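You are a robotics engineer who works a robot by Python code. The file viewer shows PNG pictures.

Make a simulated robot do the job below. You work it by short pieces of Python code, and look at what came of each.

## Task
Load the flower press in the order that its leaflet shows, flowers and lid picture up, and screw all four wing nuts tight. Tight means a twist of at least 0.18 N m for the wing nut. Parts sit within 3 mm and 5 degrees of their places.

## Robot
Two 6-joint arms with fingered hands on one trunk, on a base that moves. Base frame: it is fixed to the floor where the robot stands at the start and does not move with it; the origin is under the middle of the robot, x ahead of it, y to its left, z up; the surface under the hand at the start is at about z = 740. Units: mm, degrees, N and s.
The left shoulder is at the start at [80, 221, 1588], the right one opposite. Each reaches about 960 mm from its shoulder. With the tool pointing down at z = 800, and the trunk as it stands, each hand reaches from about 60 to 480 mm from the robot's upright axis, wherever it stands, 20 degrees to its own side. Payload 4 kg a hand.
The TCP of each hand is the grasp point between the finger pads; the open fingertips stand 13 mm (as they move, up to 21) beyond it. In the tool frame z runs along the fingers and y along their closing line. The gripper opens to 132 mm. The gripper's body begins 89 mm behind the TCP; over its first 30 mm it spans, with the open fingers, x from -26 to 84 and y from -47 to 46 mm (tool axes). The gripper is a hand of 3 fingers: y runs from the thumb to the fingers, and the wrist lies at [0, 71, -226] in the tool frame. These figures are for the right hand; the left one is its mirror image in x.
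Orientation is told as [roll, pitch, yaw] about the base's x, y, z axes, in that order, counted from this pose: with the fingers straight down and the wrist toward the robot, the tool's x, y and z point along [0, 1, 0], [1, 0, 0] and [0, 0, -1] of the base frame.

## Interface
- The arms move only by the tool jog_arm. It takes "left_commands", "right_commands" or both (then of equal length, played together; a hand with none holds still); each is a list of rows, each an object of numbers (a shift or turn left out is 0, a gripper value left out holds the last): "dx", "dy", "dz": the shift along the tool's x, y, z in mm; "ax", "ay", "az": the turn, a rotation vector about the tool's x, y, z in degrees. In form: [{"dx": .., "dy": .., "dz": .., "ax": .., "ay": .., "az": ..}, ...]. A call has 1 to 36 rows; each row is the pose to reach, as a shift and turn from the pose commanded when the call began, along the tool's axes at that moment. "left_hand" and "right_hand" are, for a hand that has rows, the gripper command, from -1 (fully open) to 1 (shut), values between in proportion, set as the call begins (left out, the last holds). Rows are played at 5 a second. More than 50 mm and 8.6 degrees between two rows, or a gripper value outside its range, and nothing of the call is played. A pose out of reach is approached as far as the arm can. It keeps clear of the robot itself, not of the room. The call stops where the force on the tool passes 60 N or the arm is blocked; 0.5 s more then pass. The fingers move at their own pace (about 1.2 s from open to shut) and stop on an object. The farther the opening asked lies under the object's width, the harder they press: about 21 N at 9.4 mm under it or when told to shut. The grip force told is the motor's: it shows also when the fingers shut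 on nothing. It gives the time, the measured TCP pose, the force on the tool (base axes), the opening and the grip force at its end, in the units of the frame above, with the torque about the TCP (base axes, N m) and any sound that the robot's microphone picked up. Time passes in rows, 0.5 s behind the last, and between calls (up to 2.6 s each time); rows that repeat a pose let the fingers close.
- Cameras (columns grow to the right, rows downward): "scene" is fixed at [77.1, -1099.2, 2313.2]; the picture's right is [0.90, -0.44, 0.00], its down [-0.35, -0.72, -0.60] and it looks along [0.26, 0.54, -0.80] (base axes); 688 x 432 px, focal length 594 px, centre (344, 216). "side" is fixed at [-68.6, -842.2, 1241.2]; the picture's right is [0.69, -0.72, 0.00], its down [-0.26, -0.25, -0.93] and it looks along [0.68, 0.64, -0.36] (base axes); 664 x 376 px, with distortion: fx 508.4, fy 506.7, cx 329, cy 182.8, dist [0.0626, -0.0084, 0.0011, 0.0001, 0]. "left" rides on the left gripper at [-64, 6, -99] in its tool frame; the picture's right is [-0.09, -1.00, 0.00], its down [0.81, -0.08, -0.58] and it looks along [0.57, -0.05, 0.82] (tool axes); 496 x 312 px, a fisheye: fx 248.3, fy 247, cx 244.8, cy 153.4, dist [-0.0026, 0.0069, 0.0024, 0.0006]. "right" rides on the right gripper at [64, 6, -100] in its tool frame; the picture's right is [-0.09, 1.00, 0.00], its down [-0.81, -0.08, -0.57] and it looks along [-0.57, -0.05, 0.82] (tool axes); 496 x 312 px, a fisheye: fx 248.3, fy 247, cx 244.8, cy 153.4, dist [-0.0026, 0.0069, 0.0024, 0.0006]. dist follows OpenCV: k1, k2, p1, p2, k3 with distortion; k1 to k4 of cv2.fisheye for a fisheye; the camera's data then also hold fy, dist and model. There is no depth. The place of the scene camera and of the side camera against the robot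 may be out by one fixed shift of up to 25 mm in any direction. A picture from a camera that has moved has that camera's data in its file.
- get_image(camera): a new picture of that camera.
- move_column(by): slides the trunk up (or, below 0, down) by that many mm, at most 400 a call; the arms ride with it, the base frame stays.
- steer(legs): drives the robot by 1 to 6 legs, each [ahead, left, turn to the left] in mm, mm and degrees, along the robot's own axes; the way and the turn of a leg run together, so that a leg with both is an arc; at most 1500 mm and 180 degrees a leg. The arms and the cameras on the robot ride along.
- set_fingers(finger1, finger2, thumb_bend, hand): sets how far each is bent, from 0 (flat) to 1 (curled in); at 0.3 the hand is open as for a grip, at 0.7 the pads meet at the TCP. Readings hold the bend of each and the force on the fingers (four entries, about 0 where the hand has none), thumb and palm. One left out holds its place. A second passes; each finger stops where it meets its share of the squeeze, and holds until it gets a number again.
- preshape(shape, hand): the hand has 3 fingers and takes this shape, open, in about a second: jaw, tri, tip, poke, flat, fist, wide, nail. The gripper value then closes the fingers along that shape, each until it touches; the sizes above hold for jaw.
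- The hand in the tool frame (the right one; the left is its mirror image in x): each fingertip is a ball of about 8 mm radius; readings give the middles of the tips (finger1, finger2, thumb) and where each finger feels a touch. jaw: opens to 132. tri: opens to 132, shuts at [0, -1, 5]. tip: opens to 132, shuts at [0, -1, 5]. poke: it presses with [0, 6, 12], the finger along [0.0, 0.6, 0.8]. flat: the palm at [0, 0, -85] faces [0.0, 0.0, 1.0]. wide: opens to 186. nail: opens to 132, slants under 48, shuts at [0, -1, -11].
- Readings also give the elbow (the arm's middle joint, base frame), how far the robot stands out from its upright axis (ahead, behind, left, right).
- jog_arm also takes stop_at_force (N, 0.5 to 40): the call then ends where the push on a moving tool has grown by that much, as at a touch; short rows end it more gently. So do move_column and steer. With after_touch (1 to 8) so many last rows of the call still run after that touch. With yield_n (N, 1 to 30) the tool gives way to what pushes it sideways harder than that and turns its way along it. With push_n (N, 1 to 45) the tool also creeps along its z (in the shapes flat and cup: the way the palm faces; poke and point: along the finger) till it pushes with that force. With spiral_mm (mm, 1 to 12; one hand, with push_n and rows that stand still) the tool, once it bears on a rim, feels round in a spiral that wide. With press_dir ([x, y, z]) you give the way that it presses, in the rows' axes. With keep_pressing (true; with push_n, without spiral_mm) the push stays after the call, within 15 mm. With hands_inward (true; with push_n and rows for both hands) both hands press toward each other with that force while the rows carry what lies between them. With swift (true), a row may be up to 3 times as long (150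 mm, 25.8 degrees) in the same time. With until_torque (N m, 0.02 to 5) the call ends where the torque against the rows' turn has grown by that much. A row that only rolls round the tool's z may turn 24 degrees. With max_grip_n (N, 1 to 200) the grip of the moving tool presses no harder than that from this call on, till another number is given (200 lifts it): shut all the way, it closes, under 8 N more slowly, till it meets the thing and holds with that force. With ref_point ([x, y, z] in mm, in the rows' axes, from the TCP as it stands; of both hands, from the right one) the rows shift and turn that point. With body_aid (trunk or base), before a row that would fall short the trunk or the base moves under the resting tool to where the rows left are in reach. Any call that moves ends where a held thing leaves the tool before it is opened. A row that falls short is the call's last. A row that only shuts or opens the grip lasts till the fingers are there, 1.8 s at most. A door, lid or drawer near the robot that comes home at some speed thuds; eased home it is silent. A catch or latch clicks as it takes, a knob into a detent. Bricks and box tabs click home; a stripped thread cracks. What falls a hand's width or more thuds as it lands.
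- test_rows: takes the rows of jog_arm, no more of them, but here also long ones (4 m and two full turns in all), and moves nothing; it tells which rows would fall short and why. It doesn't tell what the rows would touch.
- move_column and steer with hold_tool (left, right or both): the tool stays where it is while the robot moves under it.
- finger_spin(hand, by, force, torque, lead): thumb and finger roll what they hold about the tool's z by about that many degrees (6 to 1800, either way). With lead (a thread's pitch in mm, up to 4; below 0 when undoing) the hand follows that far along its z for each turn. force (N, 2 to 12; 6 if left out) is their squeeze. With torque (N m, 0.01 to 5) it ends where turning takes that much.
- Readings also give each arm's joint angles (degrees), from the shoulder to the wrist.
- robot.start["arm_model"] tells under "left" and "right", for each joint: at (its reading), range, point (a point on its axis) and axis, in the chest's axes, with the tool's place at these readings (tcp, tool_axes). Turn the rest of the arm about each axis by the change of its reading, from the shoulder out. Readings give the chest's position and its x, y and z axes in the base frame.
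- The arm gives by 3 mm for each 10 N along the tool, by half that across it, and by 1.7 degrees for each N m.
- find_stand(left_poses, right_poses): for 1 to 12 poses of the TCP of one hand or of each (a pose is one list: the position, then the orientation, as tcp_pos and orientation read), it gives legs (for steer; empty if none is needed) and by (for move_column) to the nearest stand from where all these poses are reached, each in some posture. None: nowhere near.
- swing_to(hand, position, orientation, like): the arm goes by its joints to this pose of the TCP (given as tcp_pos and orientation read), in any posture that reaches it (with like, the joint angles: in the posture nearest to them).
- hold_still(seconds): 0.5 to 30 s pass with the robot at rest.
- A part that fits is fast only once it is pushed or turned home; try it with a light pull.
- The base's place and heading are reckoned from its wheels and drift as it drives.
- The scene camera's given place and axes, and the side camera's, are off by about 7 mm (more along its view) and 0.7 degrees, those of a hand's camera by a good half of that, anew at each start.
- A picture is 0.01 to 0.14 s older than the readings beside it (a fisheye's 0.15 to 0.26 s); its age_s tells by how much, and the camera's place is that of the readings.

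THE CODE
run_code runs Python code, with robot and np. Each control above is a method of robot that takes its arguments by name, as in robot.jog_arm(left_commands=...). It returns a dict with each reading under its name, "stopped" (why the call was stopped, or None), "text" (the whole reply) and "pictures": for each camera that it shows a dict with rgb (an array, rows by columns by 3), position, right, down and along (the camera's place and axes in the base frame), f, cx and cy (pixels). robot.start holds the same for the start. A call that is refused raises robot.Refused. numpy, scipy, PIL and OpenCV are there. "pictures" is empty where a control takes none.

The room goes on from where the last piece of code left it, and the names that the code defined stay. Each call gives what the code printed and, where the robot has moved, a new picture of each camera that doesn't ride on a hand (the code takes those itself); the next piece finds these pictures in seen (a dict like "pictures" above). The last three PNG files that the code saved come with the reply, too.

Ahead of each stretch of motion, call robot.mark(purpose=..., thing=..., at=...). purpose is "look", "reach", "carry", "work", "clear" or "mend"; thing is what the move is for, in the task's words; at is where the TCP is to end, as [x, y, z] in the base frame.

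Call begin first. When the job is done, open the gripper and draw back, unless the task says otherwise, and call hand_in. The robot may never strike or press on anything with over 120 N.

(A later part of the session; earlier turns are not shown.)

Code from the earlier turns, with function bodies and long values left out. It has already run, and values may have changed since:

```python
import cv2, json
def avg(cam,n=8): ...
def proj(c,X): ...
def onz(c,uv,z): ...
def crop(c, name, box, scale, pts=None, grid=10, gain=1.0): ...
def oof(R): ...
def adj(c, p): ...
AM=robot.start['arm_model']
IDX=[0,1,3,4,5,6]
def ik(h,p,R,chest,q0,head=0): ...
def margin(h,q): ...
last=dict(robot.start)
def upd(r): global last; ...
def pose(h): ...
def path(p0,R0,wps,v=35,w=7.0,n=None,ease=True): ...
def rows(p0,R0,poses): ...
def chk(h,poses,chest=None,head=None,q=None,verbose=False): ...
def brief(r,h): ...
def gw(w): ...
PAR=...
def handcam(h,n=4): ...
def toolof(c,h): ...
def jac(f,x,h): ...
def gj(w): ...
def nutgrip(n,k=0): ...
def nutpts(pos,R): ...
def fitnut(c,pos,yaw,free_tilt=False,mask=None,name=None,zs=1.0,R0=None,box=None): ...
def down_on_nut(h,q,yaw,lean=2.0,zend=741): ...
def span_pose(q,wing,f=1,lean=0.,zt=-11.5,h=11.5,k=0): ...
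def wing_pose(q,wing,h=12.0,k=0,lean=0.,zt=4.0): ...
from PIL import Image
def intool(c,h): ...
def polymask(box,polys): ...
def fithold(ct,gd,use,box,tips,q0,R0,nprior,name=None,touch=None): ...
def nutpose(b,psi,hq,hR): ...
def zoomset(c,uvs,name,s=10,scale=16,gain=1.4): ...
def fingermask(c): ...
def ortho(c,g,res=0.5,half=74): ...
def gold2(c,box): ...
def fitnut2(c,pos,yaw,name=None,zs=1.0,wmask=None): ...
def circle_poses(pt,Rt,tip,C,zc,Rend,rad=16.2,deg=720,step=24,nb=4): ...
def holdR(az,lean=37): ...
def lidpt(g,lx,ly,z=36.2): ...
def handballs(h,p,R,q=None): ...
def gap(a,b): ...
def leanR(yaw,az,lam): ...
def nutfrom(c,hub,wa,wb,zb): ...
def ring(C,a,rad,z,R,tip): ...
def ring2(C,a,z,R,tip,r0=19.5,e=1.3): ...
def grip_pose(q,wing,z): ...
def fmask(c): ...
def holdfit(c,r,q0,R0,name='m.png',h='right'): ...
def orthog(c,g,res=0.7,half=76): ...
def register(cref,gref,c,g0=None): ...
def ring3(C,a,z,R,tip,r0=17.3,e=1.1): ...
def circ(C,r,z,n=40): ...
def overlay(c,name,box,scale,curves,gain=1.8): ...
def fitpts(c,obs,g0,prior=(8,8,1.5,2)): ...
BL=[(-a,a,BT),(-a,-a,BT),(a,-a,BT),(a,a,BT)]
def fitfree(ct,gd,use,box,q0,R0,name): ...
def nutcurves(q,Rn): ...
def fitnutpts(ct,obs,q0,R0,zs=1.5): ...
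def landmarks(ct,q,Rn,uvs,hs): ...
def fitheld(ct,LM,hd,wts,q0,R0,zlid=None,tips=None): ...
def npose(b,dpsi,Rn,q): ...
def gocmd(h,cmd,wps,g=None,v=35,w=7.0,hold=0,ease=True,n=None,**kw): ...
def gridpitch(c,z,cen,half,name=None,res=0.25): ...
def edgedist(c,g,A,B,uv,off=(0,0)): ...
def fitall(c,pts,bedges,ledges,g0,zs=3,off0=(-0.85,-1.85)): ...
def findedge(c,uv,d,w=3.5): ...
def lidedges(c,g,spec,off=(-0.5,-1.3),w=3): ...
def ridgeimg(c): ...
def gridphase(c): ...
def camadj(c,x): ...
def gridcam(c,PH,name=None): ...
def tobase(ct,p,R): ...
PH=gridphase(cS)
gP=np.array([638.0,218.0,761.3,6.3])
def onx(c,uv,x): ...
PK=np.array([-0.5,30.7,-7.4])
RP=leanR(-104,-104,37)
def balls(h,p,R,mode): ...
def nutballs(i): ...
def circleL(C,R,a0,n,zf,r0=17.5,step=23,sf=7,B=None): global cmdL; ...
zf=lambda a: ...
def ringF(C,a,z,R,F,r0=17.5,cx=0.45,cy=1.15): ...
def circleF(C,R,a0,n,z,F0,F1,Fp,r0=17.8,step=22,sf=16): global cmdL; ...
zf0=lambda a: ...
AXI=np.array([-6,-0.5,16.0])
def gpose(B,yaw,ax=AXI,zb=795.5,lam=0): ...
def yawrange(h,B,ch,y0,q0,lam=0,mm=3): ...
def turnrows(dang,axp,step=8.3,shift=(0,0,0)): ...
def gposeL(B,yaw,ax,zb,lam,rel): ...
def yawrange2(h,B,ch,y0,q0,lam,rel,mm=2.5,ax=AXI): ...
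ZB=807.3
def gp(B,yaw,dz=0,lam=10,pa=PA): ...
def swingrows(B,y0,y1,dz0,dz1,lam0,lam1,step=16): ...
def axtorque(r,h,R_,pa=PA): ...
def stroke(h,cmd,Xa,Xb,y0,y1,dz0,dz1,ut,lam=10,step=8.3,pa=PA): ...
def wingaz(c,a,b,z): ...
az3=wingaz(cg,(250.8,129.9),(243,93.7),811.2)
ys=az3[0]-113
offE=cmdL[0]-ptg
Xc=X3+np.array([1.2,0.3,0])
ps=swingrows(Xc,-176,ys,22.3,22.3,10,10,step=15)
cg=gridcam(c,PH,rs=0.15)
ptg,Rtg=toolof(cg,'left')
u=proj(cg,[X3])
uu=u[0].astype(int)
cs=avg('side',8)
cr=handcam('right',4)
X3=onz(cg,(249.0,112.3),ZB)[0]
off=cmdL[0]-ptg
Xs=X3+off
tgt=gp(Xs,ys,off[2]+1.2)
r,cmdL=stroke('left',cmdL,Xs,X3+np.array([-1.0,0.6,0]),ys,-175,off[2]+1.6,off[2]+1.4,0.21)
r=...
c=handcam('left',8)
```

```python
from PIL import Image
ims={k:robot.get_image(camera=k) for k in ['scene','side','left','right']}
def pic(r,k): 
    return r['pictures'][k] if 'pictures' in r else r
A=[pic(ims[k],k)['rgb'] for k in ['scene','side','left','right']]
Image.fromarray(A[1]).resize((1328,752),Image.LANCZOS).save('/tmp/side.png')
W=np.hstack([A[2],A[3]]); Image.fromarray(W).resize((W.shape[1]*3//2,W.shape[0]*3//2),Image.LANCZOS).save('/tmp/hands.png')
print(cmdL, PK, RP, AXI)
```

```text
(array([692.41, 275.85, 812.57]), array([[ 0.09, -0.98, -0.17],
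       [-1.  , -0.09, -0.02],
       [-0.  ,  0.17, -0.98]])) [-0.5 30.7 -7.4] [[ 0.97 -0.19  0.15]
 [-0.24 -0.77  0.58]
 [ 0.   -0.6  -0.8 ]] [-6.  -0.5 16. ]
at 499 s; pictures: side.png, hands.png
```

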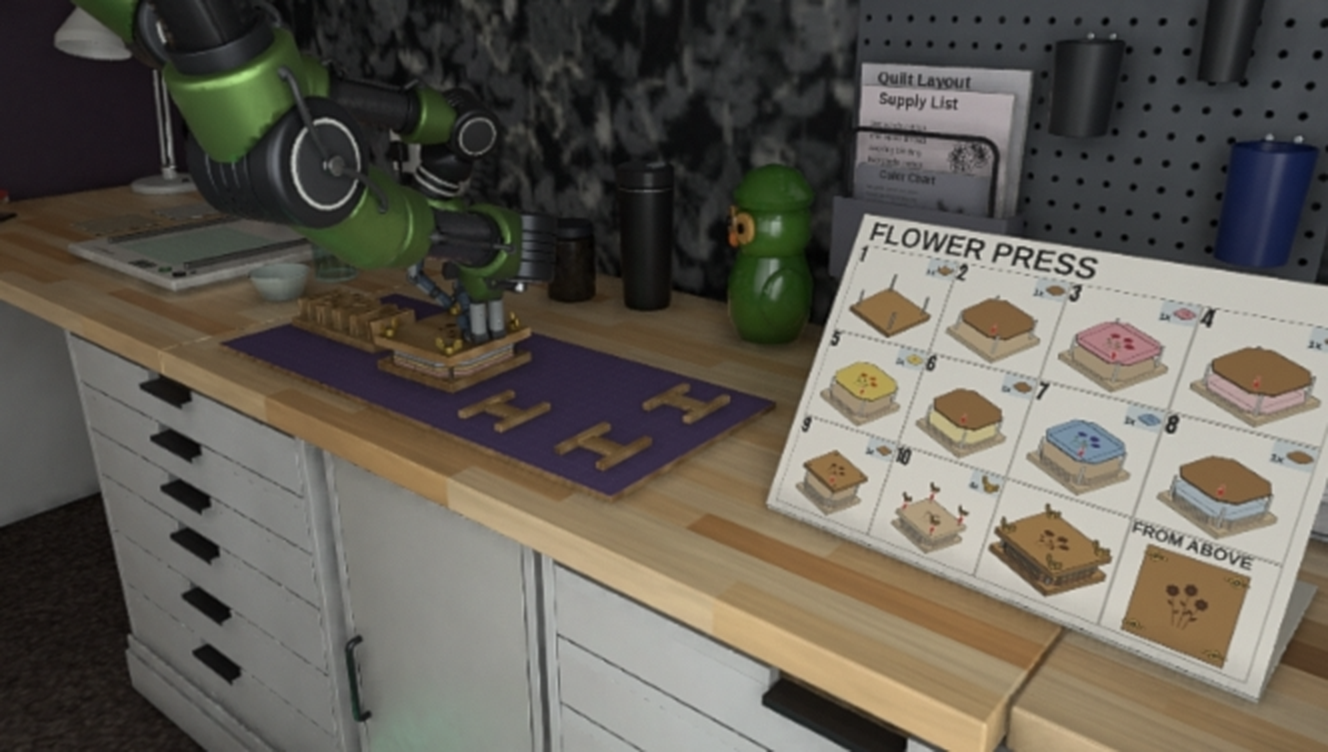

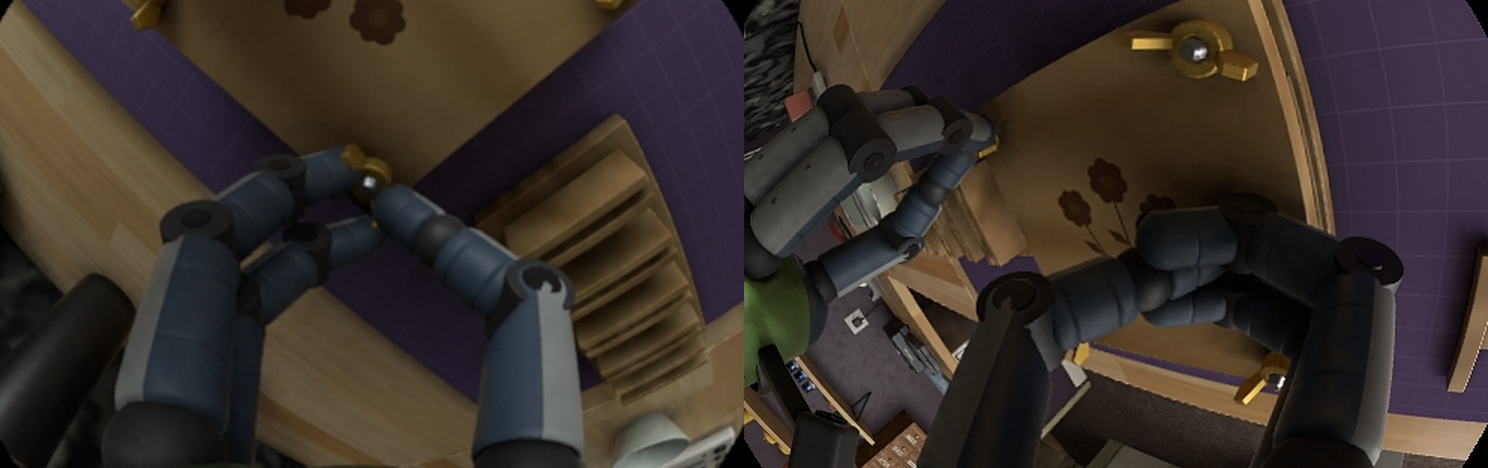

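```python
print(gP, BL if 'BL' in globals() else None)
B1=np.array([592,155.3,807.3]); B2=np.array([704.7,168,807.3]); B0=np.array([579.8,267.9,807.3]); B3=np.array([691.9,281,807.3])
ch0=np.array(last['chest position']); 
PKL=PK*np.array([-1,1,1])
def holdL(yaw,lam,lx,ly,dz=0):
    R_=leanR(yaw,yaw,lam); X=lidpt(gP,lx,ly,0); X[2]=796+dz
    return X-R_@PKL,R_
print('right contact now', pose('right')[0]+pose('right')[1]@PK)
qL=np.array(last['left_joint angles']); qR=np.array(last['right_joint angles'])
for yaw in(90,100,110,120,130):
  for dzc in(-45,0,25):
    ch=ch0+[0,0,dzc]
    p,R=holdL(yaw,37,0,38)
    q=qL.copy()
    for pp,RR in path(*pose('left'),[(p+[0,0,50],R),(p,R)]):
        q,e=ik('left',pp,RR,ch,q,4.6)
    print(yaw,dzc,p.round(1),np.round(q[IDX]),round(e,1),round(margin('left',q),1))
print(np.array(AM['left']['range']))
```

```text
[638.  218.  761.3   6.3] [(-56.71, 56.71, 45.55), (-56.71, -56.71, 45.55), (56.71, -56.71, 45.55), (56.71, 56.71, 45.55)]
right contact now [645.54 178.4  796.34]
90 -45 [634.3 226.8 808.6] [  5.  23.  52.  75. -95.  74.] 0.0 19.7
90 0 [634.3 226.8 808.6] [    1.   124.     2.   164.   -25. -5861.] 1415.1 -5689.0
90 25 [634.3 226.8 808.6] [  4.  44.   2.  74. -86.  42.] 4.9 0.0
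100 -45 [639.4 227.3 808.6] [  5.  17.  61.  77. -87.  79.] 0.0 28.2
100 0 [639.4 227.3 808.6] [    2.   124.     2.    37.   -30. -7522.] 1227.5 -7349.8
100 25 [639.4 227.3 808.6] [    2.   124.     2.    77.   -13. -5403.] 1345.0 -5230.9
110 -45 [644.2 228.7 808.6] [  4.  12.  68.  79. -77.  83.] 0.0 37.8
110 0 [644.2 228.7 808.6] [  4.  15.  56.  81. -76.  73.] 0.0 39.4
110 25 [644.2 228.7 808.6] [    3.   124.     2.    30.   -36. -7144.] 1189.6 -6971.5
120 -45 [648.7 230.9 808.6] [  3.   7.  74.  79. -67.  86.] 0.0 48.2
120 0 [648.7 230.9 808.6] [  3.  10.  63.  83. -65.  77.] 0.0 49.5
120 25 [648.7 230.9 808.6] [  3.  12.  55.  86. -65.  71.] 0.0 50.1
130 -45 [652.8 233.9 808.6] [  1.   3.  79.  79. -55.  90.] 0.0 59.6
130 0 [652.8 233.9 808.6] [  1.   5.  69.  85. -54.  80.] 0.0 60.8
130 25 [652.8 233.9 808.6] [  1.   7.  61.  89. -54.  73.] 0.0 59.5
[[-107.  107.]
 [ -66.  124.]
 [   0.    0.]
 [   2.  147.]
 [-164.  164.]
 [-115.  115.]
 [-172.  172.]]
at 499 s; pictures: none, as the robot has not moved
```

```python
gP=np.array([641.7,218,762,6.4])
HL=holdL(120,37,0,38)
bl=balls('left',*HL,'poke')
for B,name in((B1,'B1'),(B2,'B2')):
    for lam in(10,14):
        print(name,lam,[(y,int(gap(balls('right',*gp(B,y,1,lam),10),bl))) for y in range(-150,61,15)])
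# reach
for B,name,y0,dzs in((B1,'B1',12,(0,10,15,20,25,35)),(B2,'B2',-46,(-15,-25,-35,-45,-55))):
    for lam in(10,14):
        for d in dzs:
            ch=ch0+[0,0,d]; q=qR.copy()
            for pp,RR in path(*pose('right'),[gp(B,-60,30,lam)]): q,e=ik('right',pp,RR,ch,q,4.6)
            out=[]
            for sg in(-1,1):
                y=-60;q_=q.copy()
                while abs(y+60)<180:
                    q2,e=ik('right',*gp(B,y+5*sg,1,lam),ch,q_,4.6)
                    if e>1 or margin('right',q2)<2.5 or q2[3]<18 or (y!=-60 and np.abs(q2-q_).max()>14): break
                    q_=q2;y+=5*sg
                out.append(y)
            print(name,lam,d,out)
```

```text
B1 10 [(-150, 36), (-135, 24), (-120, 19), (-105, 22), (-90, 17), (-75, 4), (-60, -10), (-45, -12), (-30, 0), (-15, 0), (0, 4), (15, 13), (30, 25), (45, 33), (60, 35)]
B1 14 [(-150, 33), (-135, 23), (-120, 17), (-105, 16), (-90, 10), (-75, -2), (-60, -16), (-45, -13), (-30, -1), (-15, 0), (0, 9), (15, 18), (30, 32), (45, 37), (60, 39)]
B2 10 [(-150, 63), (-135, 57), (-120, 50), (-105, 44), (-90, 37), (-75, 26), (-60, 14), (-45, 9), (-30, 2), (-15, -5), (0, -5), (15, -2), (30, 7), (45, 7), (60, 13)]
B2 14 [(-150, 62), (-135, 54), (-120, 46), (-105, 38), (-90, 31), (-75, 25), (-60, 13), (-45, 6), (-30, -2), (-15, -10), (0, -10), (15, -3), (30, 7), (45, 9), (60, 19)]
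B1 10 0 [-140, 5]
B1 10 10 [-140, 20]
B1 10 15 [-140, 120]
B1 10 20 [-140, 120]
B1 10 25 [-140, 120]
B1 10 35 [-140, 120]
B1 14 0 [-140, 25]
B1 14 10 [-140, 120]
B1 14 15 [-140, 120]
B1 14 20 [-140, 120]
B1 14 25 [-140, 120]
B1 14 35 [-140, 120]
B2 10 -15 [-145, -50]
B2 10 -25 [-145, -35]
B2 10 -35 [-145, -15]
B2 10 -45 [-145, 120]
B2 10 -55 [-145, 120]
B2 14 -15 [-145, 120]
B2 14 -25 [-145, 120]
B2 14 -35 [-140, 120]
B2 14 -45 [-140, 120]
B2 14 -55 [-140, 120]
at 499 s; pictures: none, as the robot has not moved
```

```python
RB1=[balls('right',*gp(B1,y,1,10),10) for y in range(-140,46,10)]
RB2=[balls('right',*gp(B2,y,1,10),10) for y in range(-145,41,10)]
RB2b=[balls('right',*gp(B2,y,1,14),10) for y in range(-145,41,10)]
res=[]
for yaw in(85,90,95,100,105,110,120,130):
  for lam in(37,40):
    for lx in(-15,0,15):
      for ly in(48,56):
        H=holdL(yaw,lam,lx,ly); b=balls('left',*H,'poke')
        g1=min(gap(a,b) for a in RB1); g2=min(gap(a,b) for a in RB2); g3=min(gap(a,b) for a in RB2b)
        res.append((min(g1,g2),g1,g2,g3,yaw,lam,lx,ly))
res.sort(reverse=True)
for r_ in res[:25]:
    H=holdL(*r_[4:]); o=[]
    for d in(-45,18):
        q,e=ik('left',*H,ch0+[0,0,d],[3,10,0,63,83,-65,77],4.6); o.append((round(e,1),round(margin('left',q)),q[IDX].round().tolist()))
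    print(np.round(r_),o)
```

```text
[ 10.  10.  12.   8. 110.  40.   0.  56.] [(np.float64(0.0), 35, [8.0, 13.0, 65.0, 82.0, -80.0, 80.0]), (np.float64(0.0), 36, [8.0, 19.0, 45.0, 84.0, -79.0, 65.0])]
[  9.  11.   9.   5. 105.  40.   0.  56.] [(np.float64(0.0), 30, [8.0, 16.0, 61.0, 81.0, -85.0, 78.0]), (np.float64(0.0), 32, [8.0, 23.0, 39.0, 82.0, -83.0, 62.0])]
[  8.  10.   8.   4. 130.  40.  15.  56.] [(np.float64(0.0), 56, [5.0, 6.0, 74.0, 84.0, -59.0, 85.0]), (np.float64(0.0), 55, [5.0, 10.0, 57.0, 92.0, -58.0, 70.0])]
[  8.  13.   8.   4. 120.  40.  15.  56.] [(np.float64(0.0), 45, [7.0, 10.0, 69.0, 83.0, -70.0, 82.0]), (np.float64(0.0), 46, [7.0, 16.0, 50.0, 88.0, -69.0, 68.0])]
[  8.  16.   8.   4. 110.  40.  15.  56.] [(np.float64(0.0), 35, [7.0, 16.0, 61.0, 82.0, -80.0, 79.0]), (np.float64(0.0), 37, [7.0, 23.0, 39.0, 85.0, -78.0, 63.0])]
[  7.   7.  14.   8. 120.  40.   0.  56.] [(np.float64(0.0), 45, [7.0, 8.0, 72.0, 83.0, -70.0, 83.0]), (np.float64(0.0), 46, [7.0, 13.0, 54.0, 88.0, -69.0, 69.0])]
[  7.  17.   7.   3. 105.  40.  15.  56.] [(np.float64(0.0), 30, [8.0, 19.0, 57.0, 81.0, -85.0, 77.0]), (np.float64(0.0), 29, [8.0, 27.0, 31.0, 83.0, -82.0, 59.0])]
[  6.   7.   6.   2. 100.  40. -15.  56.] [(np.float64(0.0), 25, [8.0, 16.0, 61.0, 80.0, -90.0, 77.0]), (np.float64(0.0), 27, [8.0, 23.0, 39.0, 80.0, -88.0, 62.0])]
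[  6.   6.  12.   7. 105.  40. -15.  56.] [(np.float64(0.0), 29, [8.0, 13.0, 65.0, 81.0, -86.0, 79.0]), (np.float64(0.0), 32, [8.0, 19.0, 45.0, 82.0, -83.0, 65.0])]
[  6.  12.   6.   2. 100.  40.   0.  56.] [(np.float64(0.0), 25, [8.0, 19.0, 57.0, 80.0, -90.0, 76.0]), (np.float64(0.0), 28, [8.0, 27.0, 31.0, 80.0, -87.0, 58.0])]
[  5.   5.  16.  12. 110.  40. -15.  56.] [(np.float64(0.0), 34, [8.0, 10.0, 69.0, 81.0, -81.0, 81.0]), (np.float64(0.0), 36, [8.0, 16.0, 50.0, 84.0, -79.0, 67.0])]
[  5.   5.  14.   8. 130.  40.   0.  56.] [(np.float64(0.0), 56, [5.0, 3.0, 77.0, 84.0, -59.0, 85.0]), (np.float64(0.0), 57, [5.0, 8.0, 61.0, 91.0, -58.0, 71.0])]
[  5.   5.   6.   2. 110.  37.   0.  56.] [(np.float64(0.0), 36, [7.0, 13.0, 67.0, 79.0, -79.0, 82.0]), (np.float64(0.0), 38, [7.0, 18.0, 48.0, 81.0, -77.0, 68.0])]
[  5.  18.   5.  -0. 100.  40.  15.  56.] [(np.float64(0.0), 26, [8.0, 22.0, 52.0, 80.0, -89.0, 74.0]), (np.float64(0.4), 10, [8.0, 37.0, 12.0, 81.0, -85.0, 50.0])]
[  3.  11.   3.  -1. 110.  37.  15.  56.] [(np.float64(0.0), 36, [6.0, 15.0, 63.0, 79.0, -79.0, 81.0]), (np.float64(0.0), 39, [6.0, 22.0, 43.0, 82.0, -76.0, 66.0])]
[  3.   6.   3.  -1. 105.  37.   0.  56.] [(np.float64(0.0), 31, [7.0, 15.0, 64.0, 78.0, -84.0, 80.0]), (np.float64(0.0), 34, [7.0, 21.0, 43.0, 80.0, -81.0, 66.0])]
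[  3.   9.   3.  -1. 120.  37.  15.  56.] [(np.float64(0.0), 46, [6.0, 10.0, 70.0, 80.0, -69.0, 85.0]), (np.float64(0.0), 48, [6.0, 15.0, 52.0, 85.0, -67.0, 71.0])]
[  3.   3.  10.   4. 120.  37.   0.  56.] [(np.float64(0.0), 46, [6.0, 8.0, 73.0, 79.0, -69.0, 86.0]), (np.float64(0.0), 48, [6.0, 12.0, 56.0, 84.0, -67.0, 72.0])]
[  3.   3.  20.  15. 120.  40. -15.  56.] [(np.float64(0.0), 45, [7.0, 5.0, 75.0, 83.0, -70.0, 83.0]), (np.float64(0.0), 46, [7.0, 10.0, 58.0, 87.0, -69.0, 70.0])]
[  3.   7.   3.  -1. 130.  37.  15.  56.] [(np.float64(0.0), 57, [4.0, 6.0, 76.0, 80.0, -58.0, 89.0]), (np.float64(0.0), 57, [4.0, 10.0, 59.0, 88.0, -56.0, 74.0])]
[  2.   2.   4.  -0. 110.  40.   0.  48.] [(np.float64(0.0), 36, [7.0, 13.0, 65.0, 82.0, -79.0, 80.0]), (np.float64(0.0), 37, [7.0, 19.0, 45.0, 85.0, -78.0, 65.0])]
[  2.   9.   2.  -3. 110.  40.  15.  48.] [(np.float64(0.0), 36, [6.0, 16.0, 62.0, 82.0, -79.0, 79.0]), (np.float64(0.0), 37, [6.0, 23.0, 39.0, 85.0, -77.0, 63.0])]
[  2.   6.   2.  -2. 120.  40.  15.  48.] [(np.float64(0.0), 46, [6.0, 10.0, 69.0, 83.0, -69.0, 82.0]), (np.float64(0.0), 47, [5.0, 16.0, 50.0, 89.0, -68.0, 68.0])]
[ 2. 19.  2. -3. 95. 40. 15. 56.] [(np.float64(0.0), 21, [7.0, 25.0, 47.0, 78.0, -94.0, 71.0]), (np.float64(11.6), 23, [7.0, 32.0, 25.0, 78.0, -90.0, 57.0])]
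[  2.  12.   2.  -3. 105.  37.  15.  56.] [(np.float64(0.0), 31, [7.0, 18.0, 59.0, 78.0, -84.0, 79.0]), (np.float64(0.0), 34, [7.0, 25.0, 36.0, 80.0, -81.0, 63.0])]
at 499 s; pictures: none, as the robot has not moved
```

```python
def tiphold(yaw,az,lam,lx,ly,w,dz=0):
    R_=leanR(yaw,az,lam); T=np.array([[12,8+w/2,5],[-12,8+w/2,5],[0,-9-w/2,4.]]); k=np.argmin((T@R_.T)[:,2])
    X=lidpt(gP,lx,ly,0); X[2]=796+8+dz
    return X-R_@T[k],R_,k,np.round((T@R_.T)[:,2]-(T@R_.T)[k,2],1)
res=[]
for yaw in range(-170,140,20):
  for az in(85,100,115):
    for lam in(30,38,46):
        p,R,k,hh=tiphold(yaw,az,lam,0,50,0); b=balls('left',p,R,0)
        g1=min(gap(a,b) for a in RB1[::2]); g2=min(gap(a,b) for a in RB2[::2])
        if min(g1,g2)<12: continue
        ok=[]
        for d in(-45,18):
            best=(-1,None)
            for q0 in([3,10,0,63,83,-65,77],qL,[0,15,0,60,60,-80,-60],[0,15,0,60,60,-80,-150]):
                q,e=ik('left',p,R,ch0+[0,0,d],q0,4.6)
                if e<1 and q[3]>18 and q[5]<0 and margin('left',q)>best[0]: best=(round(margin('left',q)),q[IDX].round().tolist())
            ok.append(best)
        if min(ok[0][0],ok[1][0])>5: res.append((round(min(g1,g2)),round(g1),round(g2),yaw,az,lam,int(k),hh.tolist(),round((b[0][:,2]-b[1]).min()),ok[1]))
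res.sort(reverse=True)
for r_ in res[:45]: print(r_)
```

```text
(24, 24, 28, -150, 115, 46, 1, [17.2, 0.0, 8.2], 793, (9, [2.0, 2.0, 74.0, 36.0, -28.0, -163.0]))
(22, 22, 28, -150, 100, 46, 1, [16.2, 0.0, 4.6], 793, (10, [4.0, 9.0, 68.0, 35.0, -41.0, -162.0]))
(22, 22, 28, -150, 85, 46, 1, [14.1, 0.0, 0.8], 793, (13, [3.0, 17.0, 59.0, 31.0, -51.0, -159.0]))
(16, 16, 30, -130, 115, 46, 1, [15.6, 0.0, 3.3], 793, (45, [0.0, 4.0, 75.0, 13.0, -37.0, -127.0]))
(16, 16, 28, -150, 115, 38, 1, [14.7, 0.0, 7.2], 793, (23, [-2.0, 3.0, 77.0, 17.0, -32.0, -149.0]))
(16, 16, 28, -150, 100, 38, 1, [13.9, 0.0, 4.2], 793, (20, [-0.0, 8.0, 72.0, 21.0, -42.0, -152.0]))
(16, 16, 27, -150, 85, 38, 1, [12.1, 0.0, 0.8], 793, (20, [0.0, 15.0, 65.0, 20.0, -51.0, -152.0]))
at 499 s; pictures: none, as the robot has not moved
```

```python
def camof(k,n=6):
    c=dict(pic(robot.get_image(camera=k),k)); c['rgb']=np.mean([pic(robot.get_image(camera=k),k)['rgb'].astype(float) for _ in range(n)],0); return c
print([k for k in PAR])
cs=camof('scene'); cd=camof('side')
print({k:v for k,v in cd.items() if k!='rgb'})
```

```text
['L', 'R', 'S', 'C', 'sh', 'dr', 'vL0', 'vR0', 'vL1', 'vR1', 'vL2', 'vR2', 'vL3', 'vR3', 'press', 'pink', 'yellow', 'blue', 'card1', 'mat', 'dims', 'vL4', 'vL5', 'held', 'bolt']
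{'position': array([ -68.7, -842.2, 1241.2]), 'right': array([ 0.69, -0.72,  0.  ]), 'down': array([-0.26, -0.25, -0.93]), 'along': array([ 0.68,  0.64, -0.36]), 'f': 508.4, 'cx': 329.0, 'cy': 182.8, 'fy': 506.7, 'dist': array([ 0.06, -0.01,  0.  ,  0.  ,  0.  ]), 'model': 'radial', 'age_s': 0.04}
at 499 s; pictures: none, as the robot has not moved
```

```python
outs=[]
for c,key,sc in((cs,'C',7),(cd,'S',5)):
    c2=adj(c,PAR[key]); 
    pts=[]
    for h in('right','left'):
        p,R=pose(h); s=1 if h=='right' else -1
        pts+= [p+R@np.array([s*x,y,z]) for x in(-26,84) for y in(-47,46) for z in(-89,-119)]+[p+R@np.array([s*64,6,-100]),p]
    uv=proj(c2,np.array(pts)); m=uv.mean(0).astype(int); hw=70 if key=='C' else 98
    crop(c2,f'/tmp/h{key}.png',(m[0]-hw,m[1]-hw+15,m[0]+hw,m[1]+hw-15),sc,pts=uv,gain=1.8)
```

```text
at 499 s; pictures: hC.png, hS.png
```

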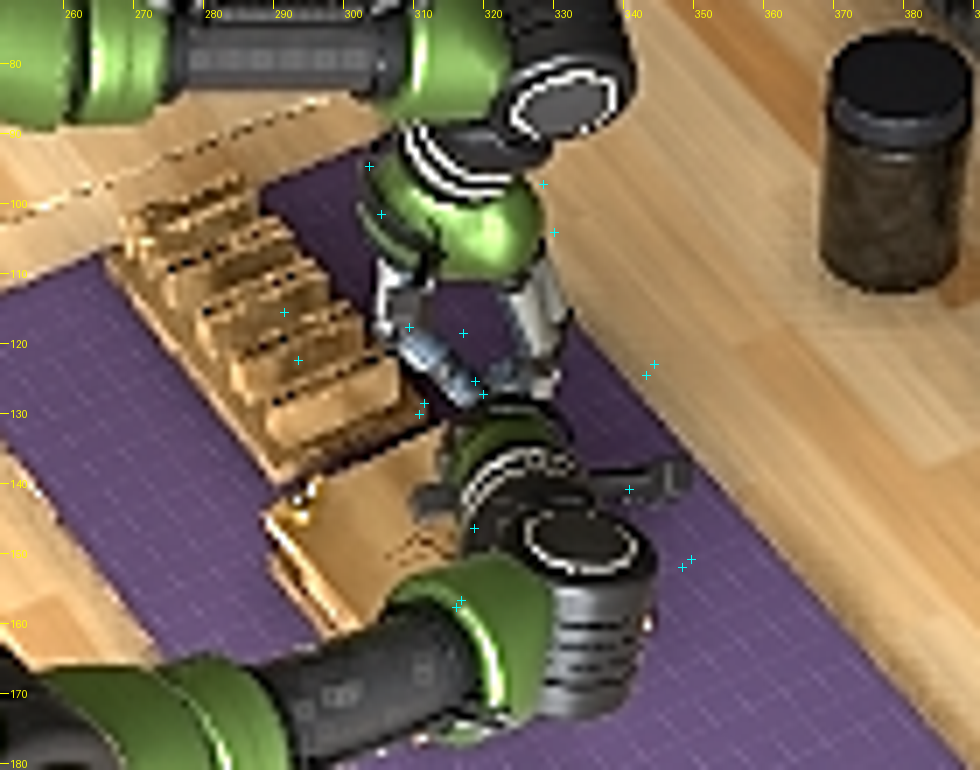

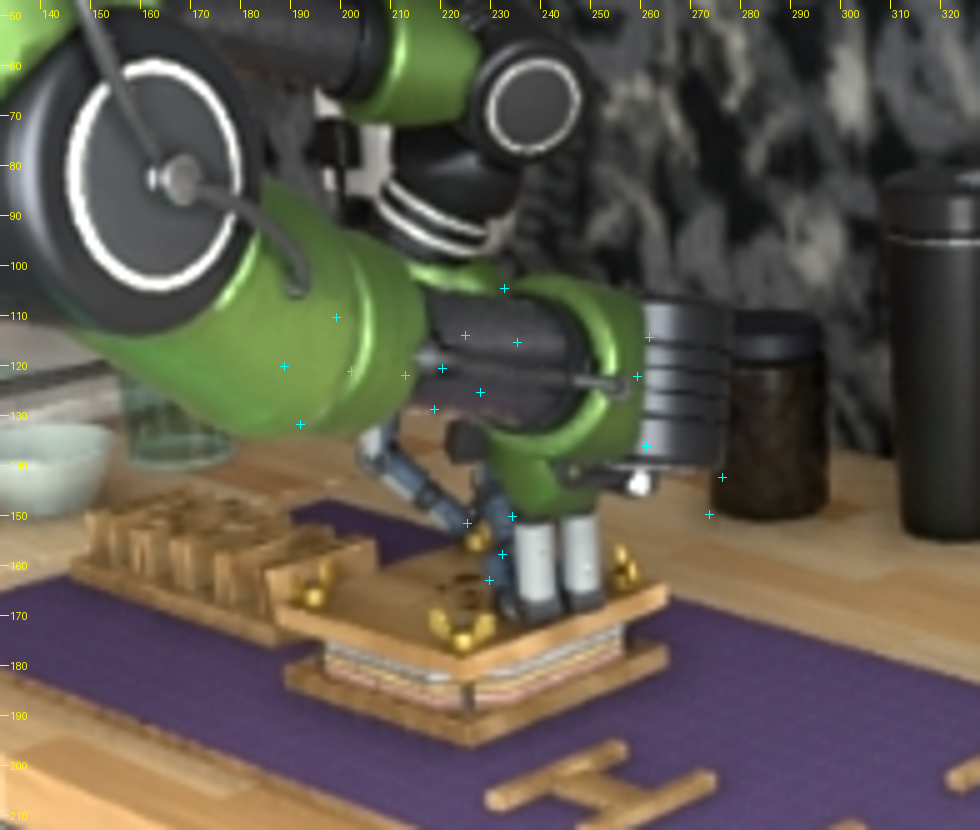

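```python
def balls(h,p,R,mode):
    s=1 if h=='right' else -1; L=[]
    for y in(-22,0,22): L.append((0,y,-104,27))
    for z in(-140,-170,-200): L.append((0,(-z-140)*0.4,z,48))
    L+= [(0,71,-226,62)]+[(s*x,6,-108,16) for x in(30,45,60,72)]
    def chain(P,r=11):
        P=np.array(P,float)
        for a,b in zip(P[:-1],P[1:]):
            for t in np.linspace(0,1,4): L.append((*(a+(b-a)*t),r))
    if mode=='poke':
        chain([(0,-33,-92),(0,-21,-41),(0,8,-29),(0,26,-14)])
        for x in(-12,12): chain([(x,33,-98),(x,55,-52),(x,36,-26),(x,14,-21)])
    else:
        w=mode/2
        chain([(0,-33,-92),(0,-(50+w*0.45),-42),(0,-(26+w*0.78),-16),(0,-(9+w),5)])
        for x in(-12,12): chain([(x,33,-92),(x,50+w*0.45,-42),(x,26+w*0.78,-16),(x,8+w,5)])
    L=np.array(L,float); return p+L[:,:3]@R.T,L[:,3]
RB1=[balls('right',*gp(B1,y,1,10),12) for y in range(-140,46,10)]
RB2=[balls('right',*gp(B2,y,1,10),12) for y in range(-145,41,10)]
for yaw in(105,110,120):
  for lx in(-8,0):
    for ly in(44,52):
        b=balls('left',*holdL(yaw,37,lx,ly),'poke'); print(yaw,lx,ly,round(min(gap(a,b) for a in RB1)),round(min(gap(a,b) for a in RB2)))
HL=holdL(110,37,-3,52); HLh=holdL(110,37,-3,52,42)
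L0=gp(B3,-46,24); 
wl=[(L0[0]+[-12,2,22],leanR(5,120,16)),(np.array([652,262,858]),leanR(62,112,27)),HLh]
R0p=pose('right')
wr=[(R0p[0]+[-4,-8,24],leanR(-92,-106,35)),gp(B1,12,45)]
for N in(13,):
    pl=path(*L0,wl,n=N); pr=path(*R0p,wr,n=N)
    print([int(gap(balls('left',*a,15),balls('right',*b,'poke'))) for a,b in zip(pl,pr)])
    print([int((lambda b:(b[0][:,2]-b[1]).min())(balls('right',*b,'poke'))) for b in pr])
    print([int((lambda b:(b[0][:,2]-b[1]).min())(balls('left',*b,15))) for b in pl])
    chk('left',pl); chk('right',pr)
print(gap(balls('left',*HLh,'poke'),balls('right',*gp(B1,12,45),186)))
```

```text
105 -8 44 6 14
105 -8 52 13 21
105 0 44 9 11
105 0 52 16 18
110 -8 44 6 15
110 -8 52 12 21
110 0 44 8 11
110 0 52 15 18
120 -8 44 4 16
120 -8 52 11 22
120 0 44 6 11
120 0 52 14 18
[42, 45, 53, 62, 53, 49, 49, 50, 33, 24, 29, 25, 25]
[806, 820, 827, 833, 839, 844, 849, 853, 856, 859, 861, 862, 863]
[820, 828, 834, 838, 838, 837, 835, 834, 833, 831, 828, 826, 826]
left 13 rows; margin -0.3 err 0.0 max step 12.0 end [  6.  12.  67.  79. -79.  82.]
right 13 rows; margin -5.8 err 0.0 max step 8.0 end [ -26.   22.   70.   11. -121.   22.]
42.409808633948856
at 499 s; pictures: none, as the robot has not moved
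```

```python
HL=holdL(110,37,0,52); HLh=holdL(110,37,0,52,42)
ch1=ch0+[0,0,25]; L1=(L0[0]+[0,0,25],L0[1])
wl=[(np.array([675,280,858]),leanR(10,130,22)),(np.array([652,262,855]),leanR(62,112,31)),HLh]
wr=[(R0p[0]+[-4,-8,20],leanR(-92,-108,34)),gp(B1,12,30)]
pl=path(*L1,wl,n=13); pr=path(*R0p,wr,n=13)
print([int(gap(balls('left',*a,15),balls('right',*b,'poke'))) for a,b in zip(pl,pr)])
print([int((lambda b:(b[0][:,2]-b[1]).min())(balls('right',*b,'poke'))) for b in pr])
print([int((lambda b:(b[0][:,2]-b[1]).min())(balls('left',*b,15))) for b in pl])
chk('left',pl,ch1,verbose=True); q_=chk('right',pr,ch1,verbose=True)
chk('right',[gp(B1,y,22) for y in range(-140,50,10)][::-1],ch1,q=q_)
```

```text
[52, 49, 52, 59, 56, 49, 50, 50, 27, 17, 30, 28, 27]
[804, 816, 821, 825, 829, 833, 837, 840, 843, 845, 846, 847, 848]
[840, 839, 839, 839, 839, 836, 833, 831, 829, 827, 826, 826, 826]
    [693. 286. 860.] [ -11.   36.   43.  -14. -105.  -34.] 0.0
    [688. 285. 859.] [  -8.   36.   44.   -5. -108.  -25.] 0.0
    [684. 283. 859.] [  -6.   34.   47.    5. -110.  -14.] 0.0
    [678. 281. 858.] [  -4.   31.   51.   15. -110.   -3.] 0.0
    [673. 279. 858.] [  -2.   29.   52.   24. -110.    7.] 0.0
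    [666. 275. 857.] [   0.   29.   51.   34. -109.   17.] 0.0
    [660. 270. 856.] [   2.   28.   50.   44. -107.   27.] 0.0
    [654. 265. 856.] [   4.   26.   51.   53. -104.   36.] 0.0
    [651. 260. 855.] [   5.   24.   52.   62. -100.   46.] 0.0
    [649. 255. 853.] [  6.  21.  54.  69. -94.  56.] 0.0
    [647. 249. 852.] [  6.  18.  56.  75. -87.  66.] 0.0
    [646. 245. 851.] [  6.  16.  59.  78. -81.  73.] 0.0
    [646. 243. 851.] [  6.  14.  60.  80. -78.  77.] 0.0
left 13 rows; margin 4.9 err 0.0 max step 10.9 end [  6.  14.  60.  80. -78.  77.]
    [651. 203. 819.] [-11.  17.  51.  85. -60.  69.] 0.0
    [648. 197. 829.] [-11.  17.  55.  78. -66.  68.] 0.0
    [644. 192. 832.] [-10.  19.  55.  72. -74.  65.] 0.0
    [639. 187. 834.] [-10.  21.  54.  66. -81.  62.] 0.0
    [634. 182. 836.] [-11.  23.  53.  60. -87.  58.] 0.0
    [629. 178. 837.] [-12.  24.  53.  53. -92.  54.] 0.0
    [624. 174. 839.] [-14.  25.  53.  47. -97.  49.] 0.0
    [618. 170. 839.] [ -16.   26.   54.   40. -102.   44.] 0.0
    [612. 167. 840.] [ -18.   26.   56.   33. -106.   39.] 0.0
    [605. 164. 841.] [ -21.   25.   57.   26. -109.   33.] 0.0
    [598. 162. 841.] [ -23.   24.   60.   19. -112.   28.] 0.0
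    [593. 161. 841.] [ -25.   23.   61.   13. -113.   23.] 0.0
    [590. 161. 841.] [ -26.   23.   62.   10. -114.   21.] 0.0
right 13 rows; margin 1.3 err 0.0 max step 7.5 end [ -26.   23.   62.   10. -114.   21.]
right 19 rows; margin 1.1 err 0.0 max step 28.8 end [-26.  13.  76.   6. -59. 169.]
at 499 s; pictures: none, as the robot has not moved
```

```python
pL,RL=pose('left')
robot.mark(purpose='clear',thing='far-left wing nut',at=(pL+[0,0,53]).round().tolist())
ps=[(pL+[0,0,z],RL) for z in(0.8,3,9,17,23)]
r=upd(robot.jog_arm(left_commands=rows(pL,RL,ps),left_hand=gw(15))); brief(r,'left'); print(r['right_ft_force'],r['left_fingertips'])
if r['stopped'] is None and r['left_opening']>11:
    r=upd(robot.move_column(by=30,hold_tool='right')); brief(r,'left'); brief(r,'right'); print(r['chest position'])
c=handcam('left',6); crop(c,'/tmp/a.png',(150,30,350,200),5,gain=1.6)
```

```text
left t 501.6 stop None pos [695.1, 286.3, 834.3] ori [-0.5, -9.9, -46.8] F [0.3, -0.7, -0.6] T [-0.05, 0.01, -0.03] open 15.0 grip 0.0 ff [0.1, 0.0, 0.1, 0.0, 0.0, 0.0] q [-12.4, 35.7, 0.0, 44.9, -18.7, -104.3, -40.3]
[-0.8, -0.3, 25.7] [[-11.6, 16.0, 4.7], [11.9, 15.4, 4.6], [-0.2, -15.0, 3.4]]
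left t 503.0 stop None pos [695.1, 284.9, 865.1] ori [-0.5, -9.9, -46.8] F [-0.2, -0.1, 0.4] T [0.01, -0.01, -0.01] open 15.7 grip 0.0 ff [0.0, 0.1, 0.1, 0.0, 0.0, 0.0] q [-12.3, 35.8, 0.0, 45.1, -18.7, -104.5, -40.4]
right t 503.0 stop None pos [653.4, 208.1, 809.0] ori [0.3, 36.2, -103.7] F [-3.1, -1.7, 27.9] T [-0.72, 0.27, -0.08] open 0.1 grip 0.1 ff [0.0, 0.0, 0.0, 0.0, 0.0, 0.0] q [-11.1, 18.2, 0.0, 46.7, 89.3, -57.3, 68.4]
[79.2, 113.1, 1472.1]
at 503 s; pictures: scene, side, a.png
```

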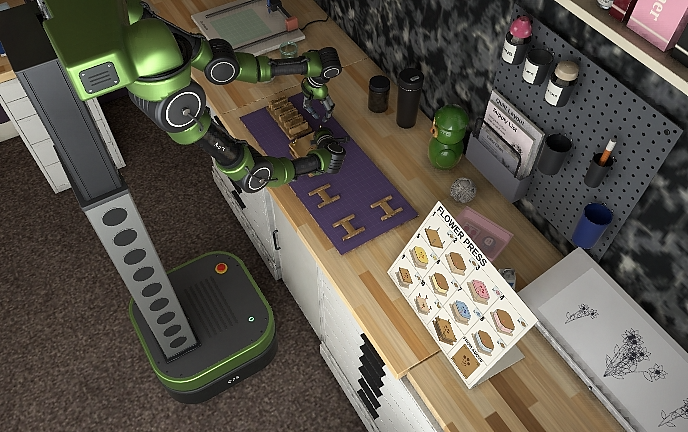

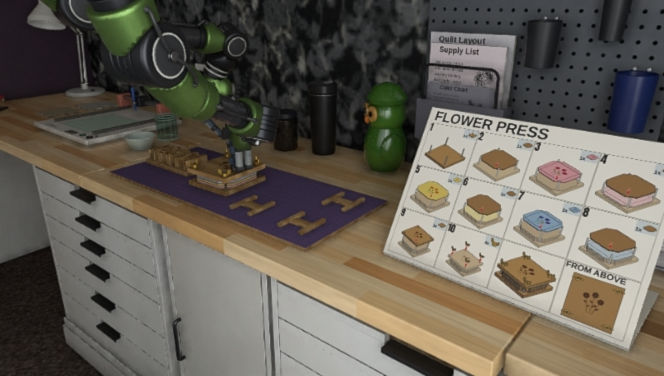

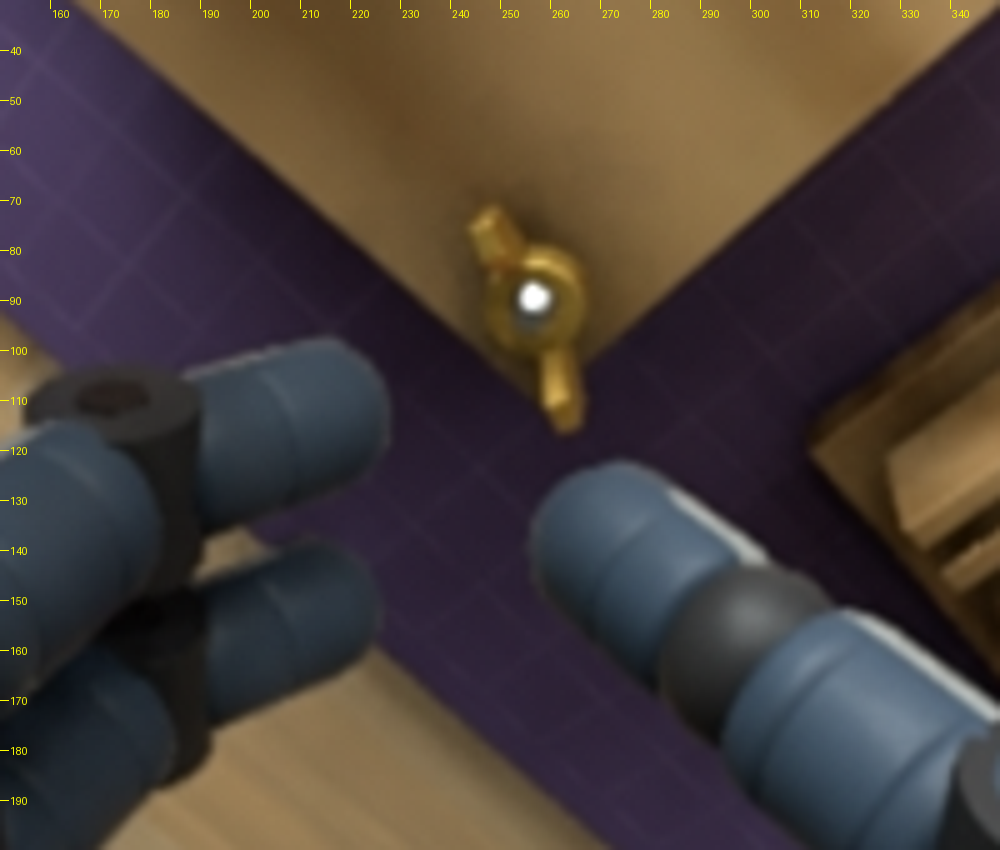

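```python
pL,RL=pose('left'); pR,RR=pose('right')
F=np.array(last['right_ft_force']); z_=RR[:,2]; dl=-(0.3*(F@z_)*z_+0.15*(F-(F@z_)*z_)); print(dl)
cR=(pR+dl,RP)
wl=[(np.array([675,281,860]),leanR(10,130,22)),(np.array([652,265,856]),leanR(62,112,32)),HLh]
wr=[(pR+[-3,-7,20],leanR(-95,-108,35)),gp(B1,12,26)]
pl=path(pL,RL,wl,n=14); pr=path(*cR,wr,n=14)
print([int(gap(balls('left',*a,15),balls('right',*b,'poke'))) for a,b in zip(pl,pr)])
print([np.round(p).tolist() for p,_ in pr[:4]])
chk('left',pl); chk('right',pr)
t=robot.test_rows(left_commands=rows(pL,RL,pl),right_commands=rows(*cR,pr)); print(t['text'][:600])
```

```text
[ 0.99  2.31 -7.08]
[55, 51, 54, 60, 63, 57, 55, 60, 43, 23, 18, 32, 29, 27]
[[653.0, 206.0, 818.0], [648.0, 199.0, 830.0], [644.0, 193.0, 831.0], [640.0, 188.0, 833.0]]
left 14 rows; margin 5.2 err 0.0 max step 10.3 end [  6.  15.  58.  80. -78.  76.]
right 14 rows; margin 2.8 err 0.0 max step 7.2 end [ -26.   24.   60.   10. -112.   21.]
every row is in reach
left fingertips at the last pose, as now bent (base frame): [[654.0, 257.0, 837.0], [632.0, 248.0, 838.0], [651.0, 229.0, 857.0]]
right fingertips at the last pose, as now bent (base frame): [[591.0, 172.0, 859.0], [596.0, 149.0, 859.0], [606.0, 163.0, 853.0]]
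at 503 s; pictures: scene, side
```

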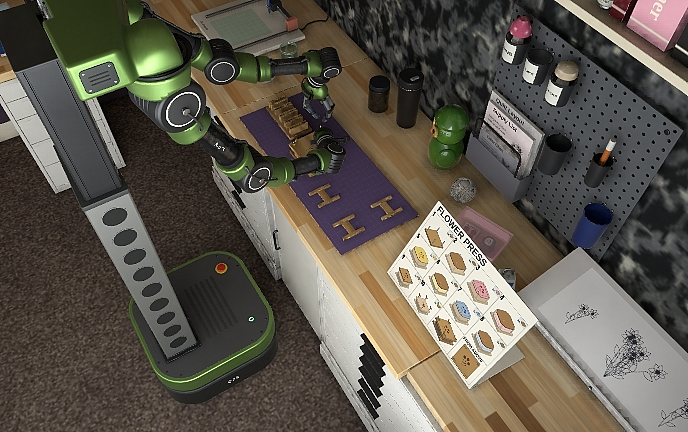

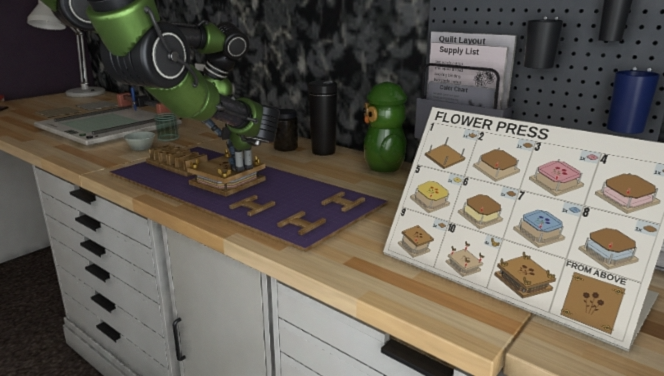

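```python
pe,Re=pr[-1]; print((pe+np.array(last['right_fingertips'])@Re.T).round(1))
robot.mark(purpose='reach',thing='lid (left hand, to hold it) and near-right wing nut (right hand)',at=pe.round().tolist())
r=upd(robot.jog_arm(left_commands=rows(pL,RL,pl),right_commands=rows(*cR,pr),swift=True)); brief(r,'left'); brief(r,'right'); print(r['chest position'],r.get('sound'))
print(pe.round(1),oof(Re),HLh[0].round(1),oof(HLh[1]))
```

```text
[[596.8 174.2 862.3]
 [601.4 151.3 862. ]
 [611.3 165.8 856.3]]
left t 507.3 stop None pos [646.4, 243.3, 850.8] ori [0.5, 37.0, 110.0] F [-0.1, -0.2, 0.7] T [0.03, -0.02, -0.02] open 15.7 grip 0.1 ff [0.0, 0.0, 0.0, 0.0, 0.0, 0.0] q [5.9, 14.0, 0.0, 60.4, 79.7, -78.0, 76.7]
right t 507.3 stop None pos [584.6, 159.5, 833.7] ori [-0.5, -10.0, 12.1] F [0.5, -0.3, -0.2] T [-0.02, -0.01, -0.01] open 0.1 grip 0.1 ff [0.0, 0.0, 0.0, 0.0, 0.1, 0.0] q [-26.7, 21.4, 0.0, 63.6, 10.0, -113.2, 21.1]
[83.8, 114.8, 1473.5] None
[589.8 161.  836.9] [  0. -10.  12.] [646.3 242.6 850.6] [ -0.  37. 110.]
at 507 s; pictures: scene, side
```

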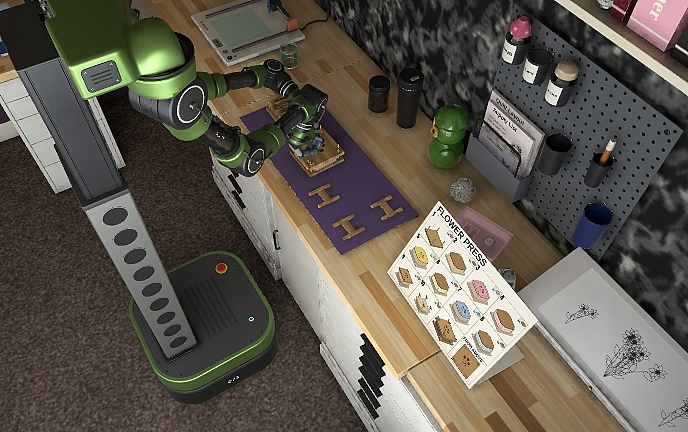

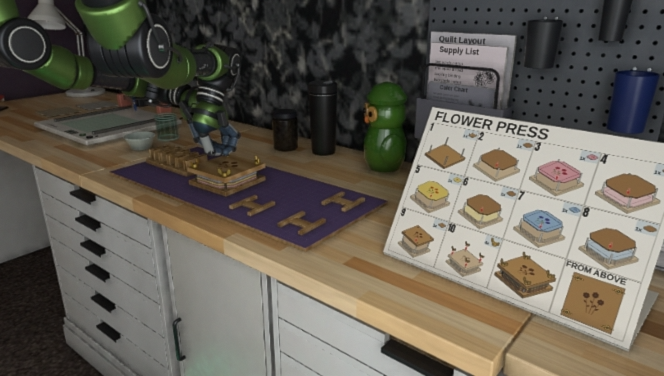

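```python
robot.mark(purpose='reach',thing='lid (left hand, to hold it)',at=HL[0].round().tolist())
r=upd(robot.preshape(shape='poke',hand='left')); brief(r,'left'); print(r['left_fingertips'],r['left_bend'])
r=upd(robot.preshape(shape='wide',hand='right')); brief(r,'right'); print(r['right_fingertips'])
pL,RL=pose('left'); print((pL+np.array(r['left_fingertips'])@RL.T).round(1))
c=handcam('right',8); cg=gridcam(c,PH,rs=0.15); ptg=toolof(cg,'right')[0]; print(ptg.round(1))
u=proj(cg,[B1])[0].astype(int); crop(cg,'/tmp/a.png',(u[0]-50,u[1]-45,u[0]+50,u[1]+45),10,pts=proj(cg,[B1]),gain=1.8,grid=5)
crop(cg,'/tmp/b.png',(0,0,496,312),2,pts=proj(cg,[B0,B1,B2,B3]),gain=1.6,grid=50)
```

```text
left t 508.9 stop None pos [646.4, 243.2, 850.8] ori [0.5, 37.0, 110.0] F [0.3, -0.6, 0.2] T [0.03, -0.01, 0.03] open 0.0 grip 0.1 ff [0.1, 0.1, 0.0, 0.0, 0.1, 0.1] q [5.9, 14.0, 0.0, 60.4, 79.7, -78.0, 76.7]
[[-11.4, 11.5, -19.9], [11.6, 13.1, -19.5], [-0.9, 24.7, -11.7]] [0.75, 0.74, 0.74]
right t 509.8 stop None pos [584.6, 159.5, 833.7] ori [-0.5, -10.0, 12.1] F [-0.5, 0.7, -0.3] T [-0.05, 0.0, -0.02] open 179.7 grip 0.1 ff [0.0, 0.0, 0.0, 0.1, 0.1, 0.0] q [-26.6, 21.4, 0.0, 63.6, 10.0, -113.2, 21.1]
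[[11.9, 95.7, -7.9], [-11.8, 95.0, -8.1], [-0.2, -95.6, -8.4]]
[[649.  270.  859.6]
 [627.5 263.1 858.9]
 [636.5 270.4 846.9]]
  gridcam [ 0.    1.07 -1.09 -0.21 -0.03  0.08] 702 mad 0.17
[584.9 159.7 832.8]
at 510 s; pictures: scene, side, a.png, b.png
```

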